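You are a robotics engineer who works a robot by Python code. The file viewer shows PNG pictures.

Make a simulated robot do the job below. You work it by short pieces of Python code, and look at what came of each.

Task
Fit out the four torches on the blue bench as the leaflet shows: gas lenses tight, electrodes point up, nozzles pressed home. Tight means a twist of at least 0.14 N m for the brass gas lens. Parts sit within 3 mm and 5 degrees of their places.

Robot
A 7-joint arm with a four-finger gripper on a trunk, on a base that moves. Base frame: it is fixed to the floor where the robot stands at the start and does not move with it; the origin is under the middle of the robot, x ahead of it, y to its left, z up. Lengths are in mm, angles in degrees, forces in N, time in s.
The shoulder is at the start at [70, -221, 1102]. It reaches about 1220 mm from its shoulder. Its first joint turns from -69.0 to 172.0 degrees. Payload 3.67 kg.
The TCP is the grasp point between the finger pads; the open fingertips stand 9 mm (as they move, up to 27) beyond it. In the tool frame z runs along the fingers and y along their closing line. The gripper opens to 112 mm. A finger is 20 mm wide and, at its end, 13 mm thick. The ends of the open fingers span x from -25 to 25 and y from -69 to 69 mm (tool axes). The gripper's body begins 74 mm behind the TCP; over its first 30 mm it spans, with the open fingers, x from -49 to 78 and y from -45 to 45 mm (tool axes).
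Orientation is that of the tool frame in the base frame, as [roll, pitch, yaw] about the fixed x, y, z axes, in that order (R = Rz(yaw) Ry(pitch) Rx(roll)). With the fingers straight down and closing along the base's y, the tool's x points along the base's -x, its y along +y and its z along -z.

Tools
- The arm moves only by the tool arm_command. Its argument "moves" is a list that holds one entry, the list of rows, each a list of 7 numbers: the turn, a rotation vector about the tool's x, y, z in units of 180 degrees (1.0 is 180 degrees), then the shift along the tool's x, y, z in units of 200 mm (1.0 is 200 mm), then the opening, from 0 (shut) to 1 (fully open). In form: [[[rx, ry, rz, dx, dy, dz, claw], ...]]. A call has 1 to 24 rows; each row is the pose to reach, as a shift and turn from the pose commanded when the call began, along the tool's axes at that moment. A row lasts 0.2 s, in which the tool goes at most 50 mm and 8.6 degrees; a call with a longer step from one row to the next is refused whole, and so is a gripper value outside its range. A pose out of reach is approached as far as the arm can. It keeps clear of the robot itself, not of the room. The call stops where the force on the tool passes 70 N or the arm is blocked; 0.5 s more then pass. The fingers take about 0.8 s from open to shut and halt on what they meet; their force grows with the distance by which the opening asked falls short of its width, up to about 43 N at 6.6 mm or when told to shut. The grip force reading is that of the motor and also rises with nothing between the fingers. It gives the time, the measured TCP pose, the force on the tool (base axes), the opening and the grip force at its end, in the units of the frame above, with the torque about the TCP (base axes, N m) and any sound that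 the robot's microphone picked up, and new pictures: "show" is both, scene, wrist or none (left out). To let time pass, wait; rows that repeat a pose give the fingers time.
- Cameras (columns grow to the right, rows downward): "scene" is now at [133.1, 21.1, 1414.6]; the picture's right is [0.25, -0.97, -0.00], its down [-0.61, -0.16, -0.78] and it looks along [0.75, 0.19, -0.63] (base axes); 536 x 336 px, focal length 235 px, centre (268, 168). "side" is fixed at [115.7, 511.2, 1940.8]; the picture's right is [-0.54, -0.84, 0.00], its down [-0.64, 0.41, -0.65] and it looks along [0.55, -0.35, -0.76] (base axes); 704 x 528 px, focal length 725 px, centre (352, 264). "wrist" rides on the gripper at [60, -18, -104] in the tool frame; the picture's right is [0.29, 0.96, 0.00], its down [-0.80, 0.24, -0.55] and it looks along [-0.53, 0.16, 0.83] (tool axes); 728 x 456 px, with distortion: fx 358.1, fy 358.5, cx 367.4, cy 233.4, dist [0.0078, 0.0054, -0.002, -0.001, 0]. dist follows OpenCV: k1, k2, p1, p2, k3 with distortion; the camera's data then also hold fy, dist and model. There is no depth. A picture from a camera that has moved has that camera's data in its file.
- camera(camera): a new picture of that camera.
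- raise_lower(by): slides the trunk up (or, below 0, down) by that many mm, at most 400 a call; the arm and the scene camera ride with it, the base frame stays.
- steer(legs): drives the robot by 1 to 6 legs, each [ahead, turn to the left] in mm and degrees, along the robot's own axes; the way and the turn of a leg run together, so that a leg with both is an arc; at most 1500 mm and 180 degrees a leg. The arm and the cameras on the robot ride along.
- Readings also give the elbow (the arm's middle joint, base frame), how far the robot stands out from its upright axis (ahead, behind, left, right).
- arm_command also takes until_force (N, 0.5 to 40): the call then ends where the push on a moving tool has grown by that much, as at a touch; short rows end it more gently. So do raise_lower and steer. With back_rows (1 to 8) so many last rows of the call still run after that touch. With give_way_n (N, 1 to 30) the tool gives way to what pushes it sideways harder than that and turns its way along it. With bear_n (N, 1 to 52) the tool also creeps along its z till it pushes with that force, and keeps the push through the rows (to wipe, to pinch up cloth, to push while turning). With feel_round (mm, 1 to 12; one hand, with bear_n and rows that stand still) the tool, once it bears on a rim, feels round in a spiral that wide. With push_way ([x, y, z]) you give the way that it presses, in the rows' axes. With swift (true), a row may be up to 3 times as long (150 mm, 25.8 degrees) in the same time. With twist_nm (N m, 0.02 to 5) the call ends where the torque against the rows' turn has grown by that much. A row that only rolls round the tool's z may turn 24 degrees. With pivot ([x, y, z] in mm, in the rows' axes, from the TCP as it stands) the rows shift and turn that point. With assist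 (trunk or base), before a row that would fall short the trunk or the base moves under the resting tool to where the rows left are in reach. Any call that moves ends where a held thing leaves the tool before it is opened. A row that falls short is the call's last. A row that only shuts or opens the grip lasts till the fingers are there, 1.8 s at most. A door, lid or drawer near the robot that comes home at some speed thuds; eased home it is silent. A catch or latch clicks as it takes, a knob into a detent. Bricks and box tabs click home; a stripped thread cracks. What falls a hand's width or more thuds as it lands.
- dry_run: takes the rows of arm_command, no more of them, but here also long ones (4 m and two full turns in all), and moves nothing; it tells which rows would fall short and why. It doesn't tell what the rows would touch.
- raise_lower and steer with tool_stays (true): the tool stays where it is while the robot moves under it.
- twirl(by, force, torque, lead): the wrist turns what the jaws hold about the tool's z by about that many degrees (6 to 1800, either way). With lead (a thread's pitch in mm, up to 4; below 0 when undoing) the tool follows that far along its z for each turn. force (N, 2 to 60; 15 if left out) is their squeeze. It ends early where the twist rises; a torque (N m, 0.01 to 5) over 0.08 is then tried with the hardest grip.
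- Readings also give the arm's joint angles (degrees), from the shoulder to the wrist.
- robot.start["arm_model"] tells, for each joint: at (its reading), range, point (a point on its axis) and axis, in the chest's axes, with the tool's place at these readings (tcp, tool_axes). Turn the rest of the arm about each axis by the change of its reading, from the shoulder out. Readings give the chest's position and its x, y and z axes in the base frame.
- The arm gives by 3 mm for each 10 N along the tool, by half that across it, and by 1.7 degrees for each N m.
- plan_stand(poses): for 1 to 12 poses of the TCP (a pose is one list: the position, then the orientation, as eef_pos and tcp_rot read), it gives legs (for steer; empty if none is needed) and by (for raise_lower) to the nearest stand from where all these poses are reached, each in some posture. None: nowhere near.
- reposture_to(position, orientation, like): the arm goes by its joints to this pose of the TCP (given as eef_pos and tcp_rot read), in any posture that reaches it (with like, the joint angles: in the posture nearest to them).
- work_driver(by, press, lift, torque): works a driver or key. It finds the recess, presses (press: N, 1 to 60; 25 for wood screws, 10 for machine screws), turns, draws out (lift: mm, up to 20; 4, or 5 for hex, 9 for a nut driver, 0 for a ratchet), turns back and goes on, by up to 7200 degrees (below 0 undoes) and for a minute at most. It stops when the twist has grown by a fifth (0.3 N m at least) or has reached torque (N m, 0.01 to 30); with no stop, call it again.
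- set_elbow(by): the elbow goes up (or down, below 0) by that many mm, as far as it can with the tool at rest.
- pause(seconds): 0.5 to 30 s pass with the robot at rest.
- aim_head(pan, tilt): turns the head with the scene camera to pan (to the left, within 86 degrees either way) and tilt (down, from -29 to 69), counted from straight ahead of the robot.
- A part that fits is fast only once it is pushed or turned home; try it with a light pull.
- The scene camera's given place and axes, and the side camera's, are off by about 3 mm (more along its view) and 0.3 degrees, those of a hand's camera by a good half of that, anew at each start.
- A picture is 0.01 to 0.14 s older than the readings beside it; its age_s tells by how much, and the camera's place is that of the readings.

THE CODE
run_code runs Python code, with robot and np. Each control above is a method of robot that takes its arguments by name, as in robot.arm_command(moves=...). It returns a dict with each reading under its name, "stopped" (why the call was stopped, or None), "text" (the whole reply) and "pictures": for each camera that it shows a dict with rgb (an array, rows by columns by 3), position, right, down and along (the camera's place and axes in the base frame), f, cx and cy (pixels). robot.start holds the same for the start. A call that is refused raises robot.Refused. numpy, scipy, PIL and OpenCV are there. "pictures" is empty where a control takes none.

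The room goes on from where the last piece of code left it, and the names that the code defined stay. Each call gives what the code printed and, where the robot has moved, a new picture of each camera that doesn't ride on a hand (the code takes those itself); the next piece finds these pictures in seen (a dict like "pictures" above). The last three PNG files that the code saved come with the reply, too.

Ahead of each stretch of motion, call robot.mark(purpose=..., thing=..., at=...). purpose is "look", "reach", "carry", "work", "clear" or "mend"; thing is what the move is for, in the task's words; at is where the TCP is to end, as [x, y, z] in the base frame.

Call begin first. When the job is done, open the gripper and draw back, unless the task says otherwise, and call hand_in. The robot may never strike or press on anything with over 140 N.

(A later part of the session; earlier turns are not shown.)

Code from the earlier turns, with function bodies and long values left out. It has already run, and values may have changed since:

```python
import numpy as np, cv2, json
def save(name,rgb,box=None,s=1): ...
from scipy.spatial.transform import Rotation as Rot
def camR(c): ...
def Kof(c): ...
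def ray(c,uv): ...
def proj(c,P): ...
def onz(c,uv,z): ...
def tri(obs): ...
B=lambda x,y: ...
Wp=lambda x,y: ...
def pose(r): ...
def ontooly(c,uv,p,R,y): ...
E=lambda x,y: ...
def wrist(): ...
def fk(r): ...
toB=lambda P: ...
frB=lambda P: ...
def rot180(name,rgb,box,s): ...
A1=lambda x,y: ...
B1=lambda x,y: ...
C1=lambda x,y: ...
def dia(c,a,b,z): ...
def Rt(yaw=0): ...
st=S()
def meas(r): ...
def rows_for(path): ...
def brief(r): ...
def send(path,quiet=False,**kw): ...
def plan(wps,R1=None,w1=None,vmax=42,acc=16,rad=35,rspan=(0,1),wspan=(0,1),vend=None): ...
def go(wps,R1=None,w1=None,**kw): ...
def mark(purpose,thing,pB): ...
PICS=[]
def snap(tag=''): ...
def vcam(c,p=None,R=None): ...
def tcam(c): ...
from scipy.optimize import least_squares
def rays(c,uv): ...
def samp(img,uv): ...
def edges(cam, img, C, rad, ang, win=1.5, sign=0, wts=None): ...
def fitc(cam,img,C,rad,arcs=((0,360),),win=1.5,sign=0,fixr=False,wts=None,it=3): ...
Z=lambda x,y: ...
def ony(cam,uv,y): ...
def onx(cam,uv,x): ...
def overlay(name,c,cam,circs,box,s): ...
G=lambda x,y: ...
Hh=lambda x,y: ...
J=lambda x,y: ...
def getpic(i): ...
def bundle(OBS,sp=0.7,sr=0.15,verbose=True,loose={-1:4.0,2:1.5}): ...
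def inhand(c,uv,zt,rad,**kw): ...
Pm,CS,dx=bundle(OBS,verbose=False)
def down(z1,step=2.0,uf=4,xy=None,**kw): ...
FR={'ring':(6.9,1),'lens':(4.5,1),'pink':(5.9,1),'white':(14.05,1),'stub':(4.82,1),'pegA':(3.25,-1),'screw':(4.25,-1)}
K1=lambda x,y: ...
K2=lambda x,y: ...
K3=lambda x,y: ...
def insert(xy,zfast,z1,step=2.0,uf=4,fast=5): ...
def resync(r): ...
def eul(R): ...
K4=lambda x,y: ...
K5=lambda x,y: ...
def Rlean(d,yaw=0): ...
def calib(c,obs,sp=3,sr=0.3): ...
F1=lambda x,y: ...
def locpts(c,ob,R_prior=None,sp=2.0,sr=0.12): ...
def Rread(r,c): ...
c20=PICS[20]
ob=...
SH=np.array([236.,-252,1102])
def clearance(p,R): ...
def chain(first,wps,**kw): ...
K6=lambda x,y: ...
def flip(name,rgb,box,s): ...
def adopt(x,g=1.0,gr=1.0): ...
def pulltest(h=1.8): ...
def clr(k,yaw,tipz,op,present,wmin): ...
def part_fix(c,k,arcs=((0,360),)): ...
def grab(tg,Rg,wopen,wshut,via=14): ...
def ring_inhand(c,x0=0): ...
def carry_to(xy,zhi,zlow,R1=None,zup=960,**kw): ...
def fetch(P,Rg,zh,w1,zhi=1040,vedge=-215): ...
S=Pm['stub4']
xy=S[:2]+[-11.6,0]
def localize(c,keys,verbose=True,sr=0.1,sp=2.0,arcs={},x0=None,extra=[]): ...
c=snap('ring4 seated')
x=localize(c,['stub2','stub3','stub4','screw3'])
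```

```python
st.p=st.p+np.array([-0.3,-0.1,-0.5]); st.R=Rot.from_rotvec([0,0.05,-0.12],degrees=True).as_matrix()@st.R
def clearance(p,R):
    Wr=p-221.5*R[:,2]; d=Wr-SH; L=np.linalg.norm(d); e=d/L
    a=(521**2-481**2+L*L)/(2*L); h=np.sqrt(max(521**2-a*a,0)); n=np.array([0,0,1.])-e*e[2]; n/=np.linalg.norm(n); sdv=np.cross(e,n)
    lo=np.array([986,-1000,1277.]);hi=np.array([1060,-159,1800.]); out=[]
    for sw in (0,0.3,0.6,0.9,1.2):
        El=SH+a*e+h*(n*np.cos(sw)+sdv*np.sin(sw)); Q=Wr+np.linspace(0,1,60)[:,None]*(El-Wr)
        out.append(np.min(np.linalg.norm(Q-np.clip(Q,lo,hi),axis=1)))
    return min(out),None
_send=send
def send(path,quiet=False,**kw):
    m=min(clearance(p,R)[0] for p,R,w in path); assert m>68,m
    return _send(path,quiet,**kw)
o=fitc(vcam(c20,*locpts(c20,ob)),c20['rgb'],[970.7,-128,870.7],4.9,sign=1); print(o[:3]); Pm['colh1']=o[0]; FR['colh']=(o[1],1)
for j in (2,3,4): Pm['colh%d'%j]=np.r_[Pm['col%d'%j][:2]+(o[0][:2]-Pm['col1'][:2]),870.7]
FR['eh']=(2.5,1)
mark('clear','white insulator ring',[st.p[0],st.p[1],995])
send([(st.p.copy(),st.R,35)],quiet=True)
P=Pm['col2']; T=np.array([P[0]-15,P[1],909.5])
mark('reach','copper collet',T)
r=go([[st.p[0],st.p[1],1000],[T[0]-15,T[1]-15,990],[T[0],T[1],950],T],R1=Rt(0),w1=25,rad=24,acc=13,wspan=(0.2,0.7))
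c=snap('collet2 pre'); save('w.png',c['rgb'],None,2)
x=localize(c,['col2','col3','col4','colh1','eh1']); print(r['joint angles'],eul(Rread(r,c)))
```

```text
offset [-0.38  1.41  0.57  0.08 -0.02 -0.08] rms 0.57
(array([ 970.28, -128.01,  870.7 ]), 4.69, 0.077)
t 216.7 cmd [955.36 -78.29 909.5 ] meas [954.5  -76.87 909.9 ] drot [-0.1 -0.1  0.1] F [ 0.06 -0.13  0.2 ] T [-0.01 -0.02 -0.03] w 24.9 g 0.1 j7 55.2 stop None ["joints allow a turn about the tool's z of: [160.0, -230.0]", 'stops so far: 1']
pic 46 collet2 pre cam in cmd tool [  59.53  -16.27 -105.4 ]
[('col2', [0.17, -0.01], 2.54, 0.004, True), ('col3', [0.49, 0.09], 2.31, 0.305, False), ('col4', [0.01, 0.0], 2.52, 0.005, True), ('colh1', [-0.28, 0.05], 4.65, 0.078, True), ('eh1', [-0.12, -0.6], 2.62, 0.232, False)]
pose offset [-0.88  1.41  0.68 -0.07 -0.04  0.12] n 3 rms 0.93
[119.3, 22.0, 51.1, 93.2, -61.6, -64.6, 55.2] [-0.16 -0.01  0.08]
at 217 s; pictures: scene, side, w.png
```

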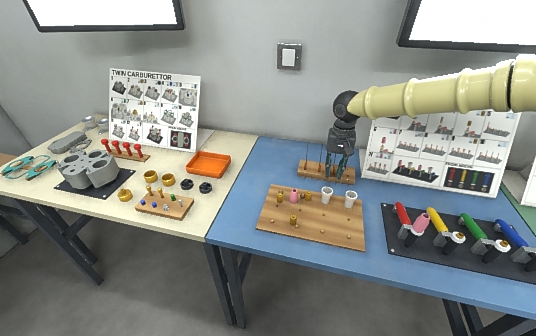

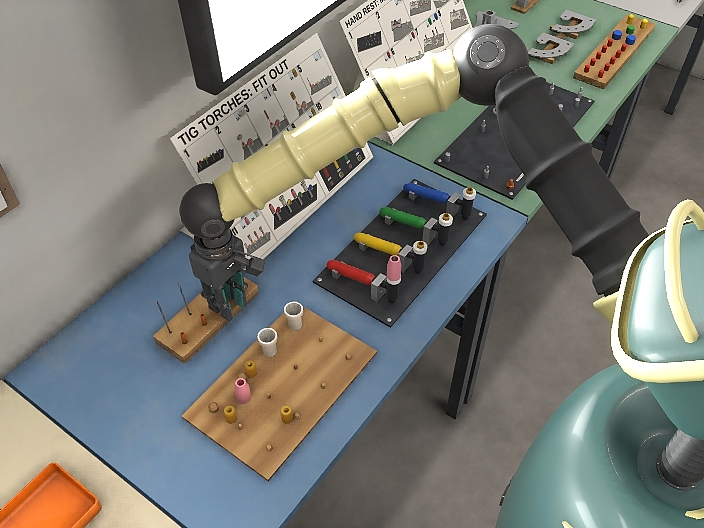

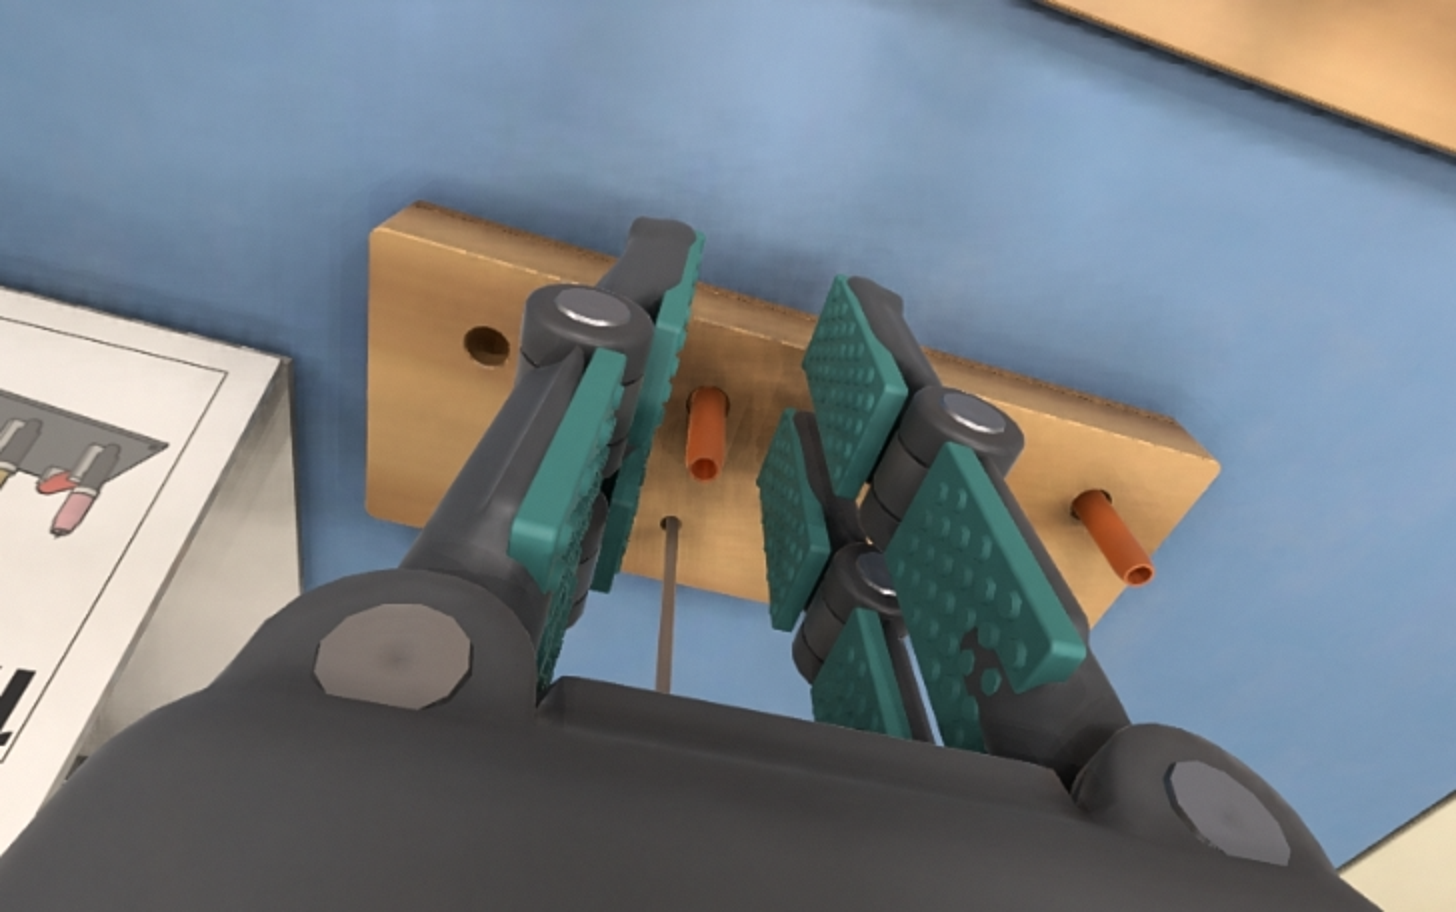

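```python
FR['col']=(2.5,1)
st.p=st.p+np.array([-0.7,1.2,0.6])
r=send([(T,Rt(0),20),(T,Rt(0),0.0)])
c=snap('collet2 gripped'); save('a.png',c['rgb'],(330,190,400,260),12)
x=localize(c,['col2','col4','colh1'],arcs={'col2':((0,150),)})
def col_inhand(c,x,k):
    h=c['cR'].T@(Pm[k]-c['cp']-x[:3]); print('by map',h)
    o=inhand(c,proj(tcam(c),[h[0],0,h[2]]),h[2],2.5,sign=1,arcs=((0,170),),fixr=True,win=1.2); print('seen',o); return h,o[0]
h,hs=col_inhand(c,x,'col2')
print('first collet',inhand(PICS[10],(357.5,231.5),13.3,2.5,sign=1,arcs=((0,170),),fixr=True,win=1.2))
```

```text
t 217.3 cmd [955.36 -78.29 909.5 ] meas [955.99 -78.84 910.2 ] drot [ 0.  -0.1  0.1] F [ 0.69 -0.16 -0.6 ] T [0. 0. 0.] w 7.8 g 42.8 j7 55.1 stop None ["joints allow a turn about the tool's z of: [160.0, -230.0]", 'stops so far: 1']
pic 47 collet2 gripped cam in cmd tool [  59.54  -16.58 -103.6 ]
[('col2', [0.25, -1.0], 3.7, 0.093, False), ('col4', [0.06, 0.02], 2.54, 0.007, True), ('colh1', [-0.05, 0.01], 4.64, 0.084, True)]
pose offset [-0.2  -0.45  0.29 -0.05 -0.01  0.15] n 2 rms 0.54
by map [-15.2    0.45  13.71]
seen (array([-16.07,   0.64,  13.71]), 2.5, 0.161)
first collet (array([-13.66,  -0.08,  13.3 ]), 2.5, 0.002)
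at 217 s; pictures: scene, side, a.png
```

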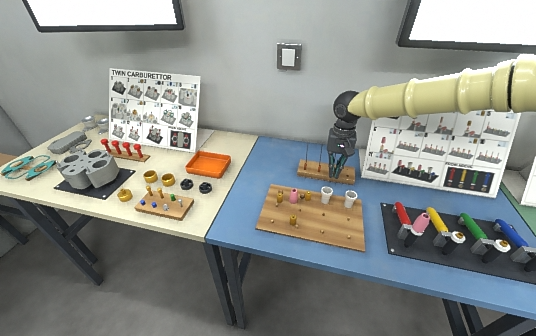

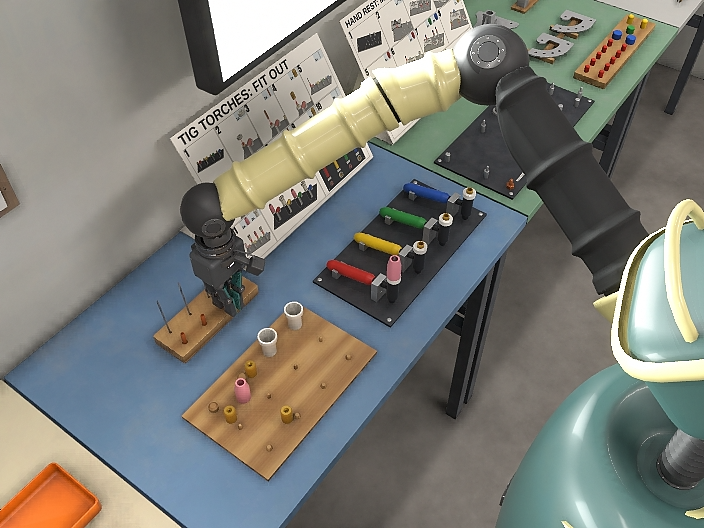

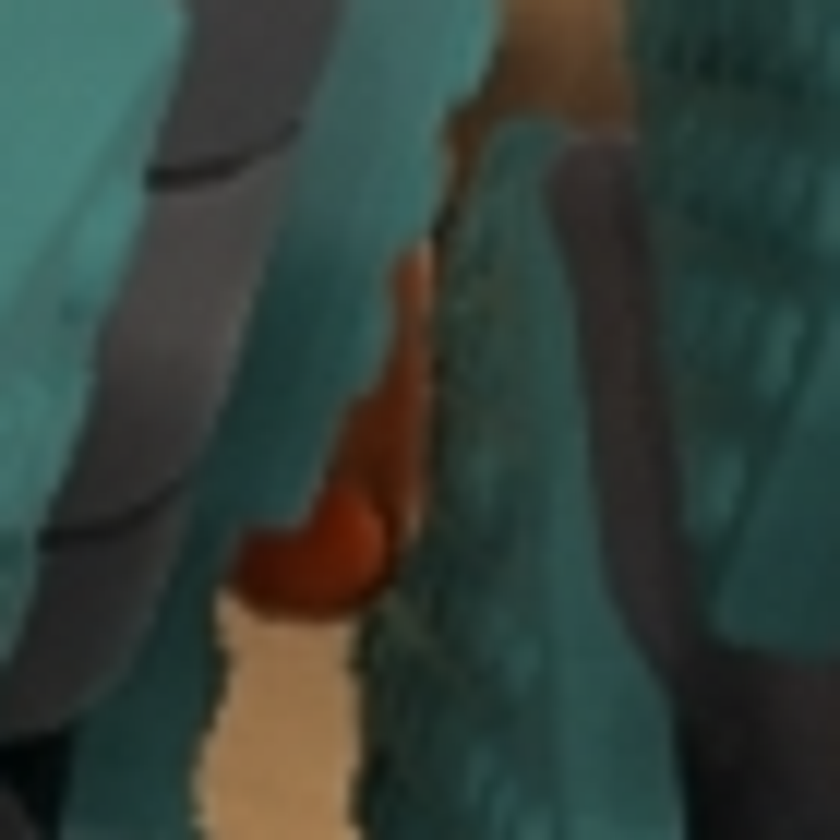

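```python
st.p=st.p+np.array([-0.15,-0.35,0.2])
def carry_collet(S,hx):
    p=st.p.copy(); xy=S[:2]+[hx,0]
    mark('carry','copper collet',[xy[0],xy[1],970])
    first=[(p+[0,0,h],st.R,0.) for h in (9,23)]
    path=chain(first,[p+[0,0,66],[800,max(-225,xy[1]+60),1038],[xy[0],xy[1],1040],[xy[0],xy[1],1005]],R1=Rt(0),rad=24,acc=16,vmax=44)
    assert len(path)<=24,len(path)
    return send(path),xy
S=Pm['stub2']; r,xy=carry_collet(S,-15.2)
c=snap('collet2 low'); save('w.png',c['rgb'],None,2)
x=localize(c,['stub3','noz1','screw1','pegA1'])
print(inhand(c,proj(tcam(c),[-15.2,0,13.7]),13.7,2.5,sign=1,arcs=((0,170),),fixr=True,win=1.2))
```

```text
t 220.8 cmd [ 714.9  -368.76 1005.  ] meas [ 715.91 -369.28 1003.  ] drot [-0.  0. -0.] F [0.22 0.56 0.6 ] T [-0.01  0.04  0.03] w 7.8 g 42.8 j7 50.7 stop None ["joints allow a turn about the tool's z of: [210.0, -220.0]", 'stops so far: 1']
pic 48 collet2 low cam in cmd tool [  58.85  -16.56 -104.6 ]
[('stub3', [0.02, -0.01], 4.83, 0.007, True), ('noz1', [-0.12, -0.08], 5.98, 0.076, True), ('screw1', [0.73, -0.17], 4.34, 0.083, True), ('pegA1', [0.06, 0.22], 3.21, 0.085, True)]
pose offset [ 0.34  0.29 -0.72 -0.21  0.12 -0.02] n 4 rms 0.96
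(array([-15.78,  -0.1 ,  13.7 ]), 2.5, 0.002)
at 221 s; pictures: scene, side, w.png
```

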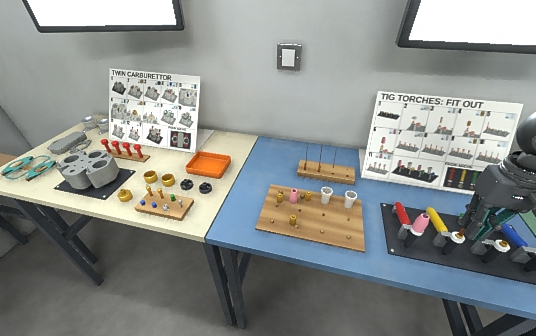

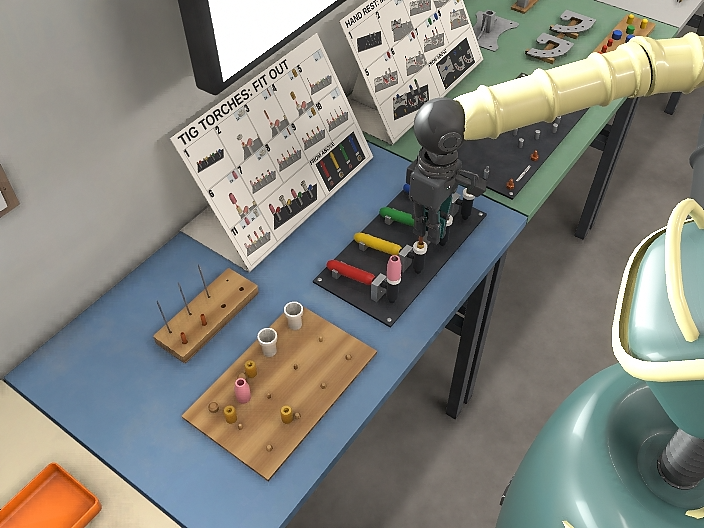

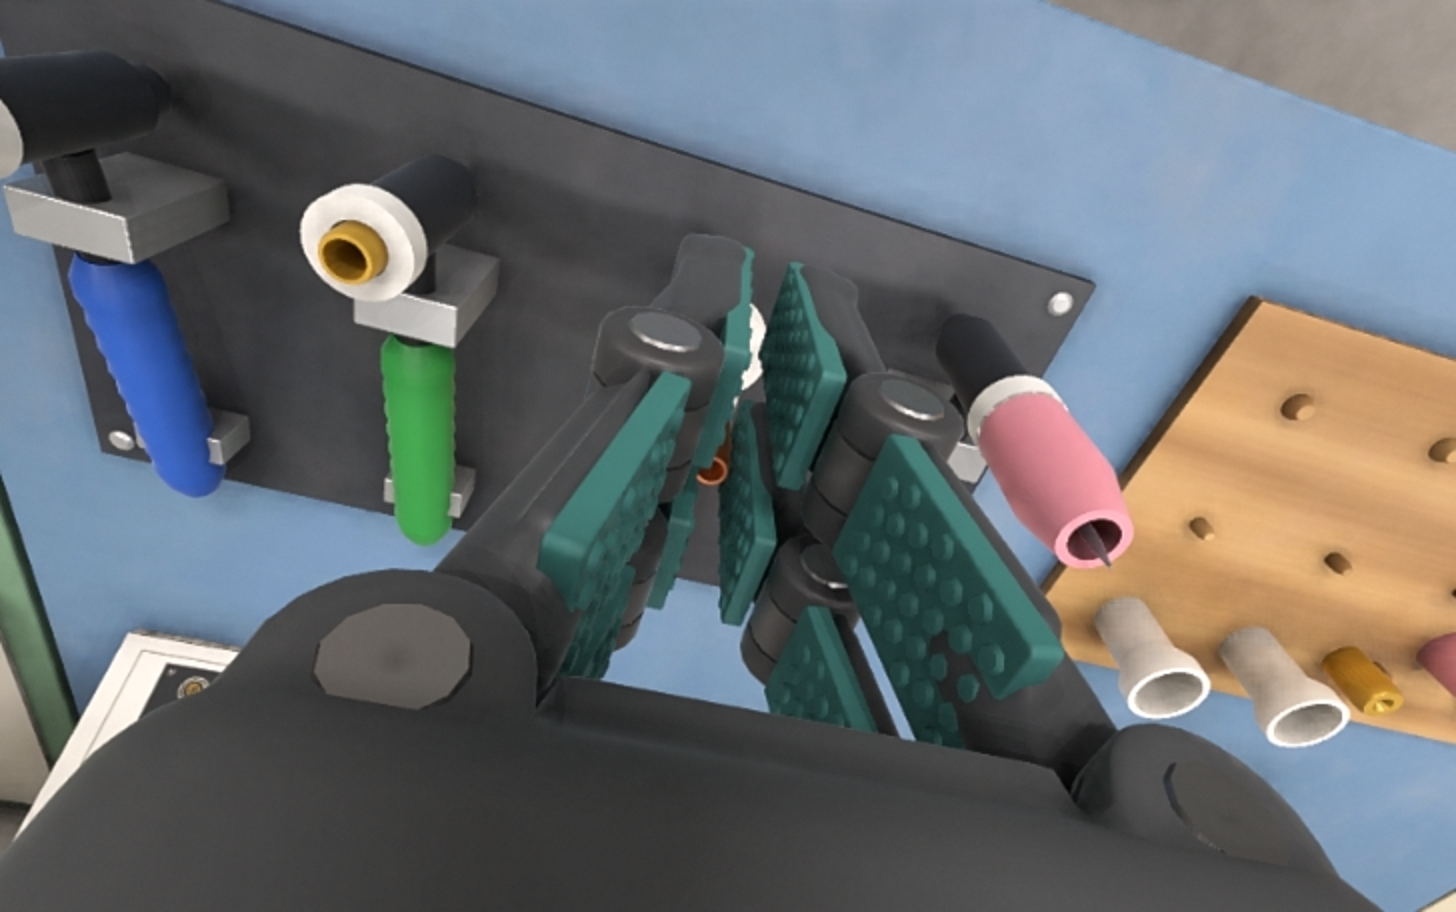

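```python
st.p=st.p+np.array([0.22,0.1,-0.6]); xy=S[:2]+[-15.4,0]
r=insert(xy,1100,970,step=2,uf=4)
c=snap('collet2 in'); x=localize(c,['stub3','noz1','screw1','pegA1'],verbose=False)
```

```text
t 224.7 cmd [ 714.7  -368.76  970.  ] meas [ 714.86 -370.05  969.4 ] drot [ 0.1 -0.  -0. ] F [-0.97  2.2   0.4 ] T [0.08 0.   0.02] w 7.8 g 42.8 j7 51.2 stop None ["joints allow a turn about the tool's z of: [220.0, -220.0]", 'stops so far: 1']
pic 49 collet2 in cam in cmd tool [  59.54  -18.04 -105.4 ]
pose offset [ 0.12 -0.42  1.47 -0.13  0.15  0.03] n 4 rms 0.87
at 225 s; pictures: scene, side
```

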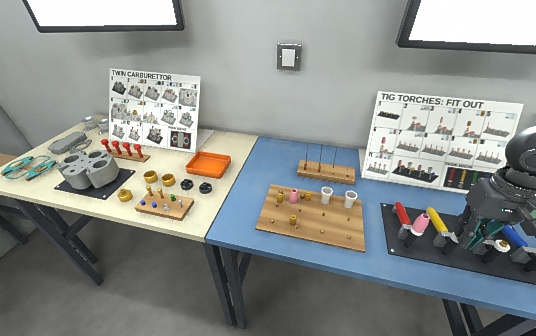

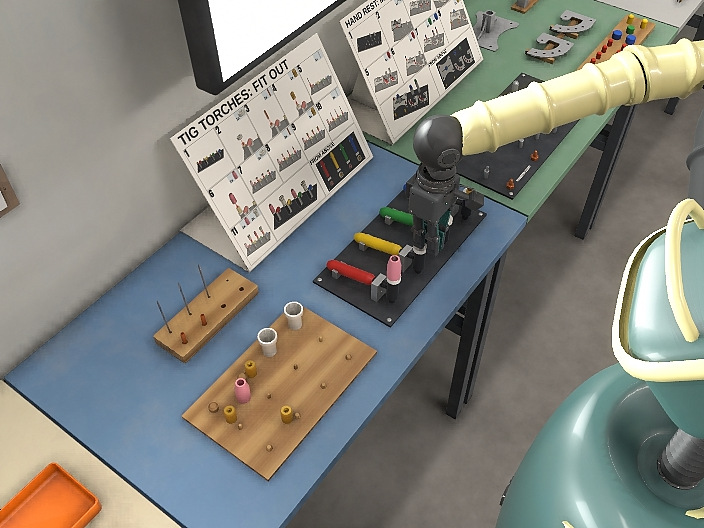

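```python
st.p=st.p+np.array([0.1,-0.5,0.6])
def release_collet(S,keys):
    mark('clear','copper collet',[st.p[0],st.p[1],1005])
    send([(st.p.copy(),st.R,27)],quiet=True)
    c=snap('collet released'); x=localize(c,keys,verbose=False); cam=c['fit']
    C=fitc(cam,c['rgb'],np.r_[S[:2],955],2.5,sign=1,win=1.5); o,v=ray(cam,proj(cam,C[0])); print('collet top',o+v*(S[0]-o[0])/v[0],C[1:3])
    save('a.png',c['rgb'],(310,130,430,280),6); return x
def to_collet(k,keys):
    P=Pm[k]; T=np.array([P[0]-15,P[1],909.5]); p=st.p.copy()
    mark('reach','copper collet',T)
    r=go([[p[0],p[1],1012],[800,max(-250,p[1]+40) if p[1]>-400 else -330,1020],[T[0]-12,T[1]-12,990],[T[0],T[1],950],T],R1=Rt(0),w1=25,rad=24,acc=13,wspan=(0.2,0.7))
    c=snap('collet pre'); save('w.png',c['rgb'],None,2)
    x=localize(c,keys); print(eul(Rread(r,c))); return T,x
x=release_collet(S,['stub3','noz1','screw1','pegA1'])
st.p=st.p+0.7*x[:3]
T,x=to_collet('col3',['col3','col4','colh1','colh2','eh1'])
```

```text
pic 50 collet released cam in cmd tool [  58.34  -18.9  -103.9 ]
pose offset [ 0.21 -1.01 -0.12 -0.04  0.2   0.02] n 4 rms 0.78
collet top [ 730.1  -368.93  956.39] (2.55, 0.007)
t 229.0 cmd [955.28 -28.31 909.5 ] meas [955.6  -27.85 908.8 ] drot [ 0.2 -0.1  0.1] F [-0.57  0.76  0.6 ] T [0.03 0.01 0.02] w 24.8 g 0.1 j7 57.1 stop None ["joints allow a turn about the tool's z of: [160.0, -230.0]", 'stops so far: 1']
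pic 51 collet pre cam in cmd tool [  59.15  -15.42 -103.2 ]
[('col3', [0.06, 0.0], 2.54, 0.006, True), ('col4', [0.72, -0.66], 2.04, 0.186, False), ('colh1', [-0.03, -0.05], 4.59, 0.076, True), ('colh2', [0.12, 0.02], 4.66, 0.083, True), ('eh1', [-0.21, 0.1], 2.29, 0.087, True)]
pose offset [-0.22  1.01  0.1  -0.09 -0.07  0.26] n 4 rms 0.93
[ 0.13 -0.09  0.15]
at 229 s; pictures: scene, side, a.png, w.png
```

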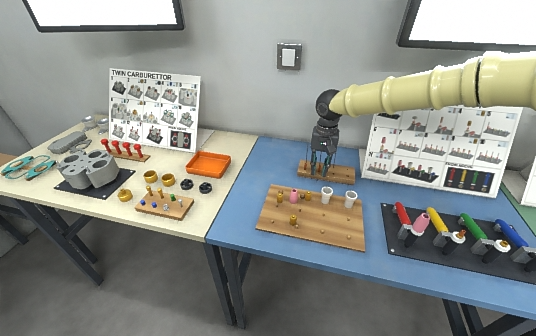

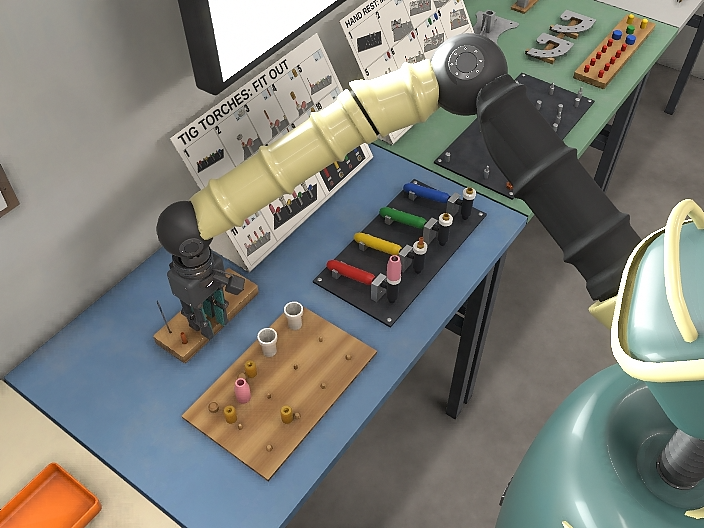

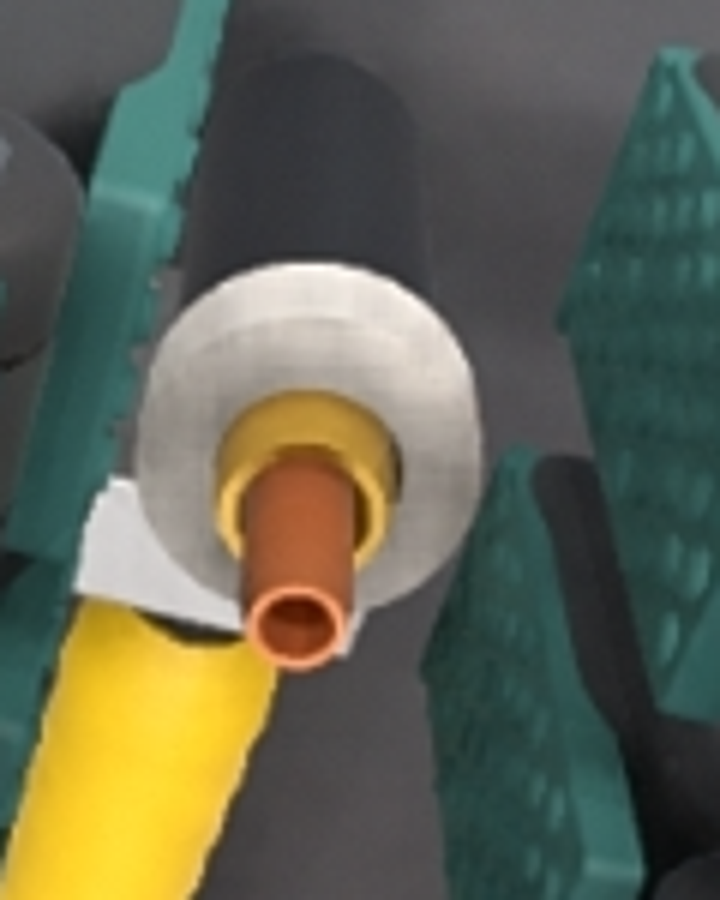

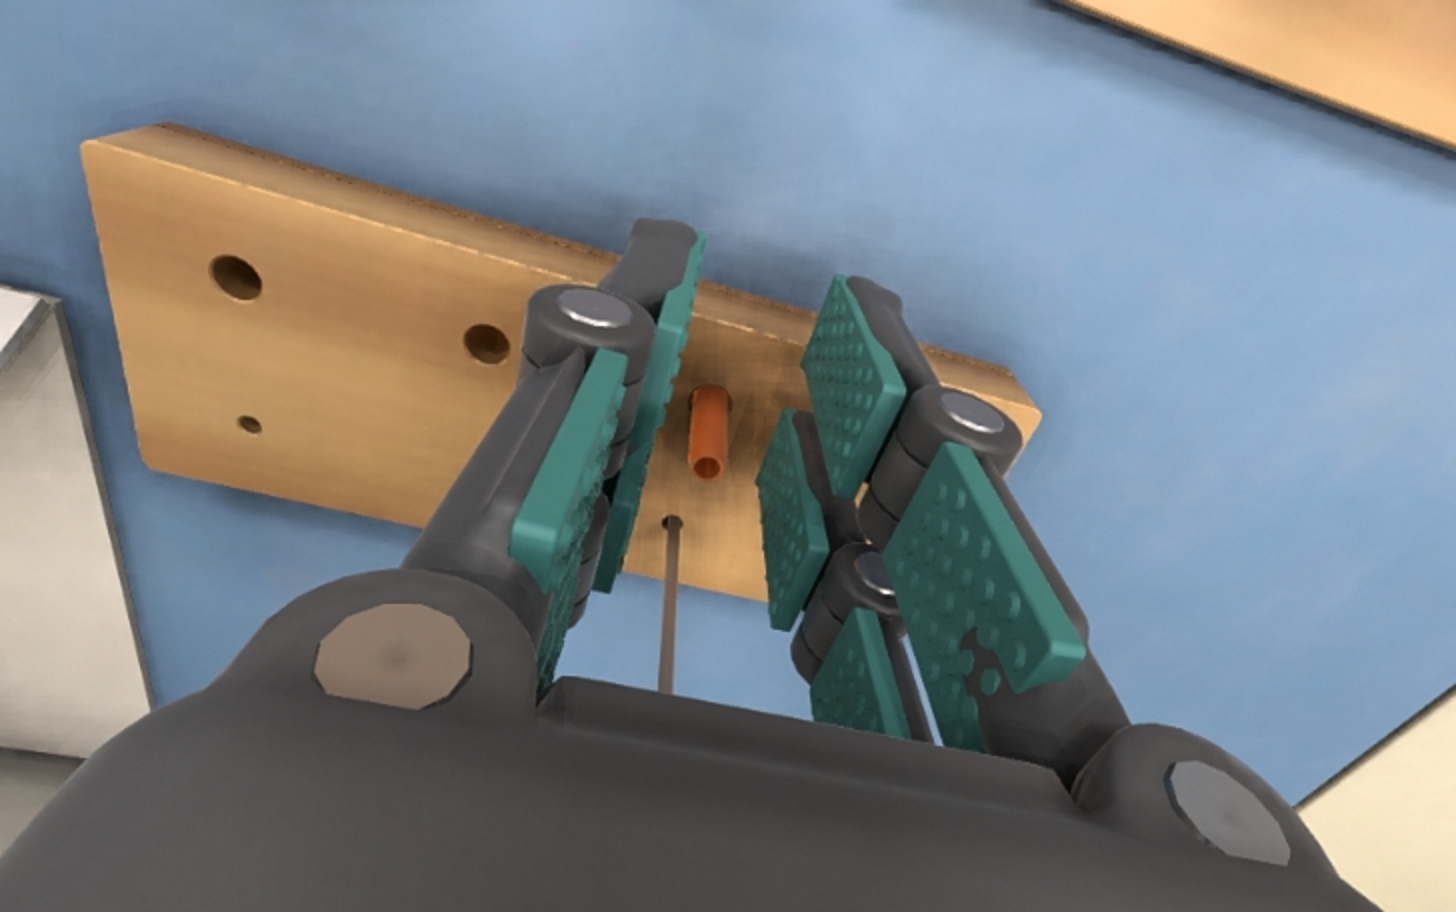

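```python
st.p=st.p+np.array([-0.15,0.6,0.1])
r=send([(T,Rt(0),20),(T,Rt(0),0.0)])
assert 7<r['width']<8.6
c=snap('collet3 gripped')
x=localize(c,['colh1','colh2','eh1'],verbose=False); h,hs=col_inhand(c,x,'col3')
st.p=st.p+0.6*x[:3]
S=Pm['stub3']; r,xy=carry_collet(S,h[0])
c=snap('collet3 low'); save('w.png',c['rgb'],None,2)
Pm['tc2']=np.r_[Pm['stub2'][:2],955.5]; FR['tc']=(2.5,1)
x=localize(c,['stub4','noz1','screw1','screw3','screw4','tc2'])
print(inhand(c,proj(tcam(c),[h[0],0,h[2]]),h[2],2.5,sign=1,arcs=((0,170),),fixr=True,win=1.2))
```

```text
t 230.0 cmd [955.28 -28.31 909.5 ] meas [955.   -29.12 909.2 ] drot [0.2 0.  0.1] F [-0.63 -0.51  0.6 ] T [ 0.01  0.01 -0.03] w 8.2 g 42.7 j7 57.3 stop None ["joints allow a turn about the tool's z of: [160.0, -230.0]", 'stops so far: 1']
pic 52 collet3 gripped cam in cmd tool [  58.9   -15.62 -104.5 ]
pose offset [-0.22 -0.01  0.34 -0.03 -0.05  0.03] n 3 rms 1.16
by map [-15.22   0.01  13.75]
seen (array([-16.05,   0.89,  13.75]), 2.5, 0.202)
t 234.0 cmd [ 715.18 -458.9  1005.  ] meas [ 713.81 -459.32 1004.5 ] drot [ 0.3 -0.1  0.3] F [-0.46 -0.36 -0.7 ] T [-0.03  0.01  0.02] w 8.2 g 43.0 j7 41.3 stop None ["joints allow a turn about the tool's z of: [130.0, -210.0]", 'stops so far: 1']
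pic 53 collet3 low cam in cmd tool [  59.57  -18.28 -103.1 ]
[('stub4', [-0.01, 0.0], 4.82, 0.009, True), ('noz1', [-0.19, -0.14], 5.96, 0.079, True), ('screw1', [0.52, -0.21], 4.31, 0.075, True), ('screw3', [0.29, -0.33], 4.36, 0.058, True), ('screw4', [-0.45, -0.21], 4.44, 0.084, True), ('tc2', [0.4, 0.24], 2.47, 0.004, True)]
pose offset [-0.95  0.17 -0.1   0.12  0.08  0.12] n 6 rms 1.02
(array([-15.67,   0.14,  13.75]), 2.5, 0.007)
at 234 s; pictures: scene, side, w.png
```

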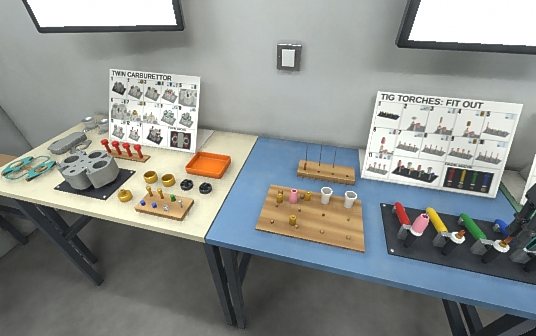

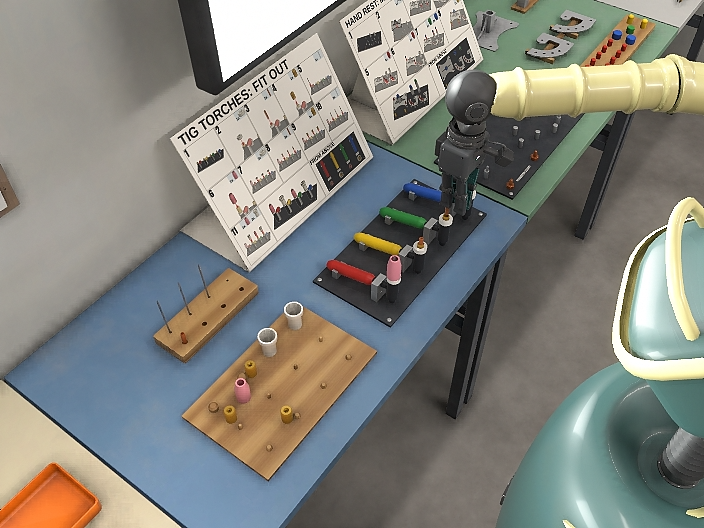

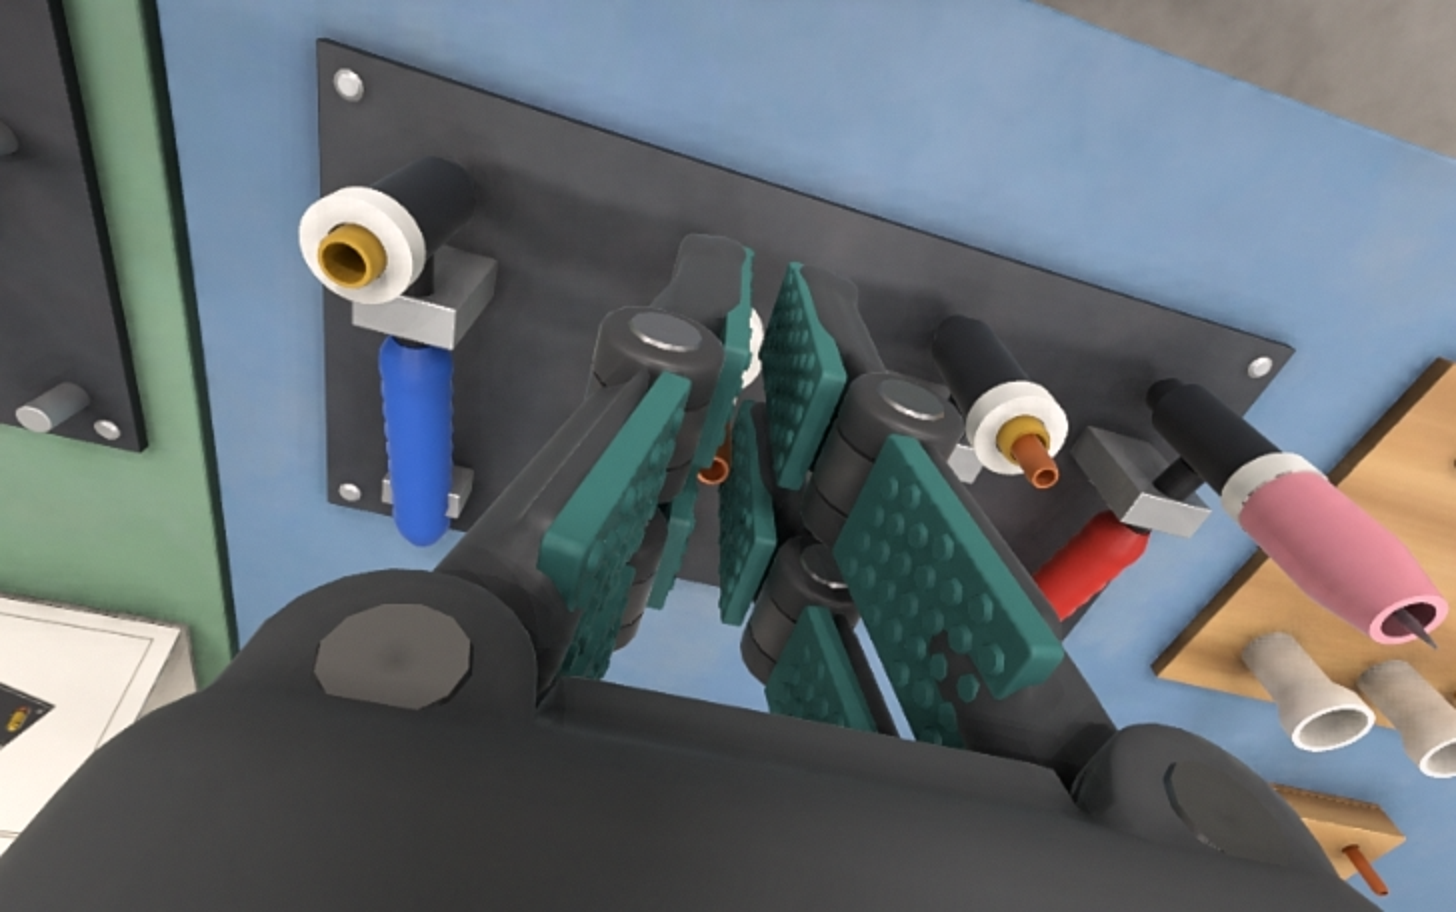

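```python
st.p=st.p+np.array([-0.85,0.1,0.3]); xy=S[:2]+[-15.4,0]
r=insert(xy,1100,970,step=2,uf=4)
if r['stopped'] is None:
    x=release_collet(S,['stub4','noz1','screw1','screw3','screw4','tc2'])
    st.p=st.p+0.7*x[:3]; st.R=Rot.from_rotvec([0.12,0,0.12],degrees=True).as_matrix()@st.R
    T,x=to_collet('col4',['col4','colh1','colh2','colh3','eh1'])
```

```text
t 237.9 cmd [ 715.  -458.9  970. ] meas [ 715.77 -460.07  970.5 ] drot [ 0.2 -0.2  0.3] F [0.87 0.31 1.9 ] T [-0.07 -0.07  0.02] w 8.2 g 43.2 j7 41.8 stop None ["joints allow a turn about the tool's z of: [130.0, -210.0]", 'stops so far: 1']
pic 54 collet released cam in cmd tool [  58.11  -16.63 -101.  ]
pose offset [ 0.77  0.7  -1.38  0.02 -0.04  0.21] n 5 rms 0.84
collet top [ 730.4  -458.8   956.13] (2.54, 0.007)
t 242.8 cmd [955.22  21.72 909.5 ] meas [956.72  19.55 909.2 ] drot [-0.2 -0.3 -0.3] F [-0.24 -0.34 -0.5 ] T [-0.06  0.02 -0.01] w 25.2 g 0.1 j7 59.6 stop None ["joints allow a turn about the tool's z of: [150.0, -230.0]", 'stops so far: 1']
pic 55 collet pre cam in cmd tool [  57.82  -16.28 -104.  ]
[('col4', [0.04, 0.04], 2.59, 0.004, True), ('colh2', [0.03, 0.05], 4.57, 0.08, True), ('colh3', [-0.17, -0.16], 4.63, 0.079, True)]
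pose offset [ 0.26 -0.67  2.55 -0.02 -0.01 -0.01] n 3 rms 0.79
[-0.33 -0.18 -0.25]
at 243 s; pictures: scene, side, a.png, w.png
```

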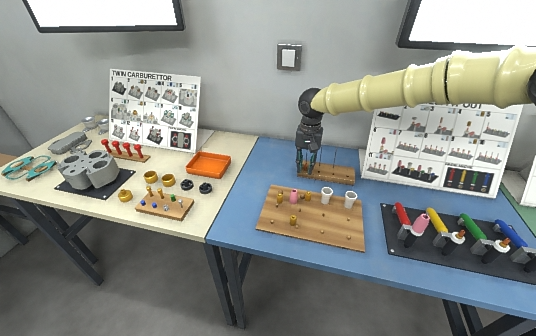

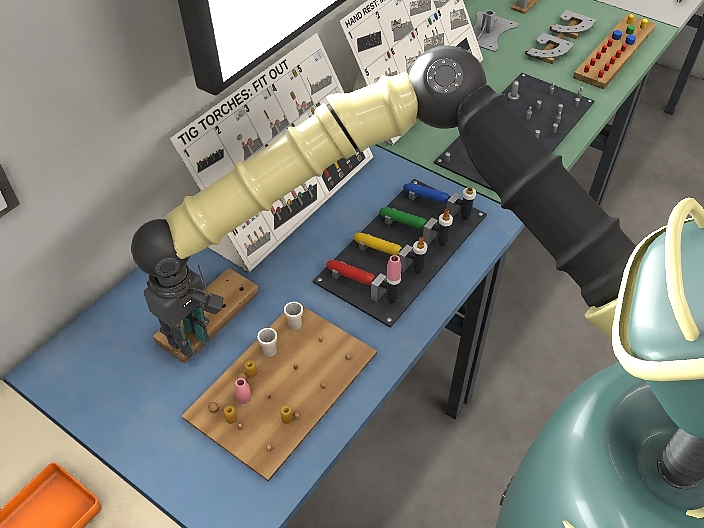

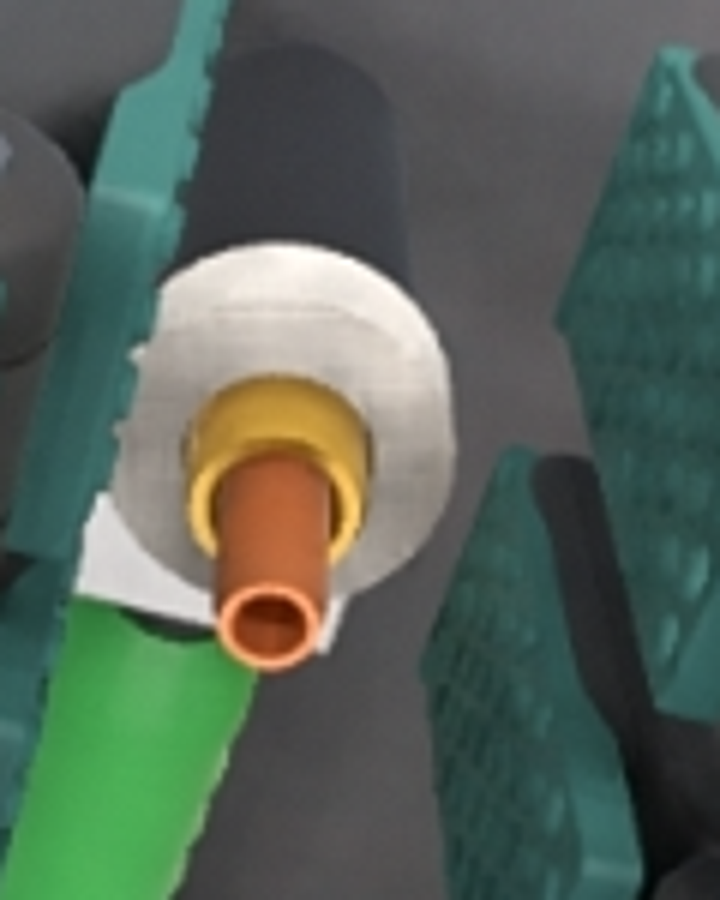

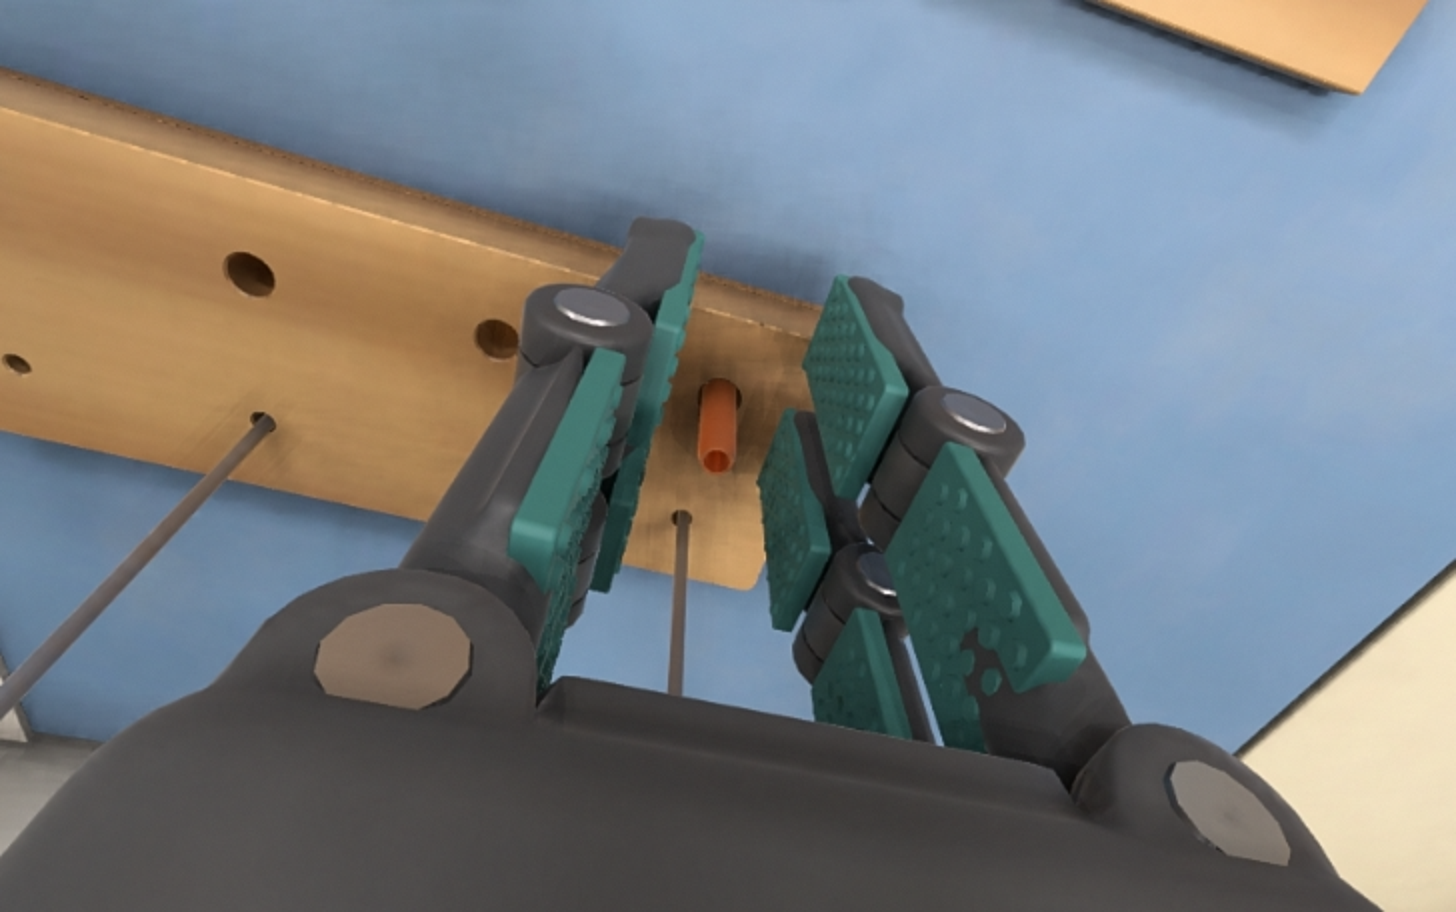

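```python
_loc=localize
def localize(c,keys,verbose=False,**kw):
    if 'cR0' not in c:
        c['cR0']=c['cR']; d=Rot.from_matrix(Rread(st.r,c)@c['cR'].T).as_rotvec()
        c['cR']=Rot.from_rotvec(0.75*d).as_matrix()@c['cR0']
    x=_loc(c,keys,verbose=verbose,**kw)
    Rr=Rot.from_rotvec(x[3:],degrees=True).as_matrix()@c['cR']; x=x.copy(); x[3:]=Rot.from_matrix(Rr@c['cR0'].T).as_rotvec(degrees=True); print(' total',x)
    return x
c=PICS[-1]
x=localize(c,['col4','colh2','colh3','eh1'],verbose=True,extra=[('eh2',Wp(263,421)),('eh4',Wp(682,518))])
```

```text
[('col4', [0.1, 0.03], 2.58, 0.04, True), ('colh2', [0.22, 0.07], 4.58, 0.079, True), ('colh3', [0.04, -0.13], 4.63, 0.077, True), ('eh1', [-0.05, 0.02], 2.25, 0.083, True)]
pose offset [ 0.62 -0.49  1.97 -0.02 -0.07  0.03] n 6 rms 1.14
 total [ 0.62 -0.49  1.97 -0.26 -0.2  -0.15]
at 243 s; pictures: none, as the robot has not moved
```

```python
st.p=st.p+np.array([0.5,-0.5,1.7]); st.R=Rot.from_rotvec([-0.1,-0.1,-0.08],degrees=True).as_matrix()@st.R
r=send([(T,Rt(0),20),(T,Rt(0),0.0)])
assert 7<r['width']<8.6
c=snap('collet4 gripped')
x=localize(c,['colh2','colh3','eh1'],verbose=True); h,hs=col_inhand(c,x,'col4')
st.p=st.p+0.5*x[:3]
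S=Pm['stub4']
p=st.p.copy(); xy=S[:2]+[h[0],0]
mark('carry','copper collet',[xy[0],xy[1],970])
first=[(p+[0,0,hh],st.R,0.) for hh in (9,23)]
path=chain(first,[p+[0,0,70],[830,-300,1025],[xy[0],xy[1],1040],[xy[0],xy[1],1005]],R1=Rt(0),rad=24,acc=16,vmax=46)
print(len(path)); r=send(path)
c=snap('collet4 low'); save('w.png',c['rgb'],None,2)
Pm['tc3']=np.r_[Pm['stub3'][:2],955.8]; Pm['tc2']=np.r_[Pm['stub2'][:2]+[0.3,0.1],955.8]
x=localize(c,['screw3','screw4','tc2','tc3'],verbose=True)
print(inhand(c,proj(tcam(c),[h[0],0,h[2]]),h[2],2.5,sign=1,arcs=((0,170),),fixr=True,win=1.2))
```

```text
t 243.5 cmd [955.22  21.72 909.5 ] meas [955.73  21.43 907.8 ] drot [ 0.2 -0.1  0.1] F [-0.69  0.7   3.1 ] T [-0.02 -0.    0.  ] w 8.2 g 42.6 j7 59.2 stop None ["joints allow a turn about the tool's z of: [150.0, -240.0]", 'stops so far: 1']
pic 56 collet4 gripped cam in cmd tool [  58.95  -16.7  -102.5 ]
[('colh2', [0.03, -0.0], 4.6, 0.079, True), ('colh3', [-0.04, -0.0], 4.68, 0.078, True)]
pose offset [ 0.03 -0.07  0.5   0.01 -0.   -0.02] n 2 rms 0.16
 total [ 0.03 -0.07  0.5   0.06 -0.05  0.05]
by map [-14.95   0.04  13.93]
seen (array([-16.  ,   0.54,  13.93]), 2.5, 0.093)
20
t 247.9 cmd [ 715.75 -549.   1005.  ] meas [ 715.88 -550.75 1001.1 ] drot [ 0.1 -0.1  0.1] F [-0.68 -0.38  0.5 ] T [-0.04 -0.01  0.02] w 8.2 g 43.0 j7 31.5 stop None ["joints allow a turn about the tool's z of: [140.0, -200.0]", 'stops so far: 1']
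pic 57 collet4 low cam in cmd tool [  59.48  -16.92 -102.1 ]
[('screw3', [-0.07, 0.04], 3.84, 0.173, True), ('screw4', [1.9, 0.31], 4.28, 0.147, True), ('tc2', [0.03, 0.01], 2.43, 0.079, True), ('tc3', [0.45, 0.54], 2.46, 0.022, True)]
pose offset [-0.18 -0.64 -2.56  0.14  0.02 -0.02] n 4 rms 0.96
 total [-0.18 -0.64 -2.56  0.15  0.    0.06]
(array([-15.23,   0.29,  13.93]), 2.5, 0.019)
at 248 s; pictures: scene, side, w.png
```

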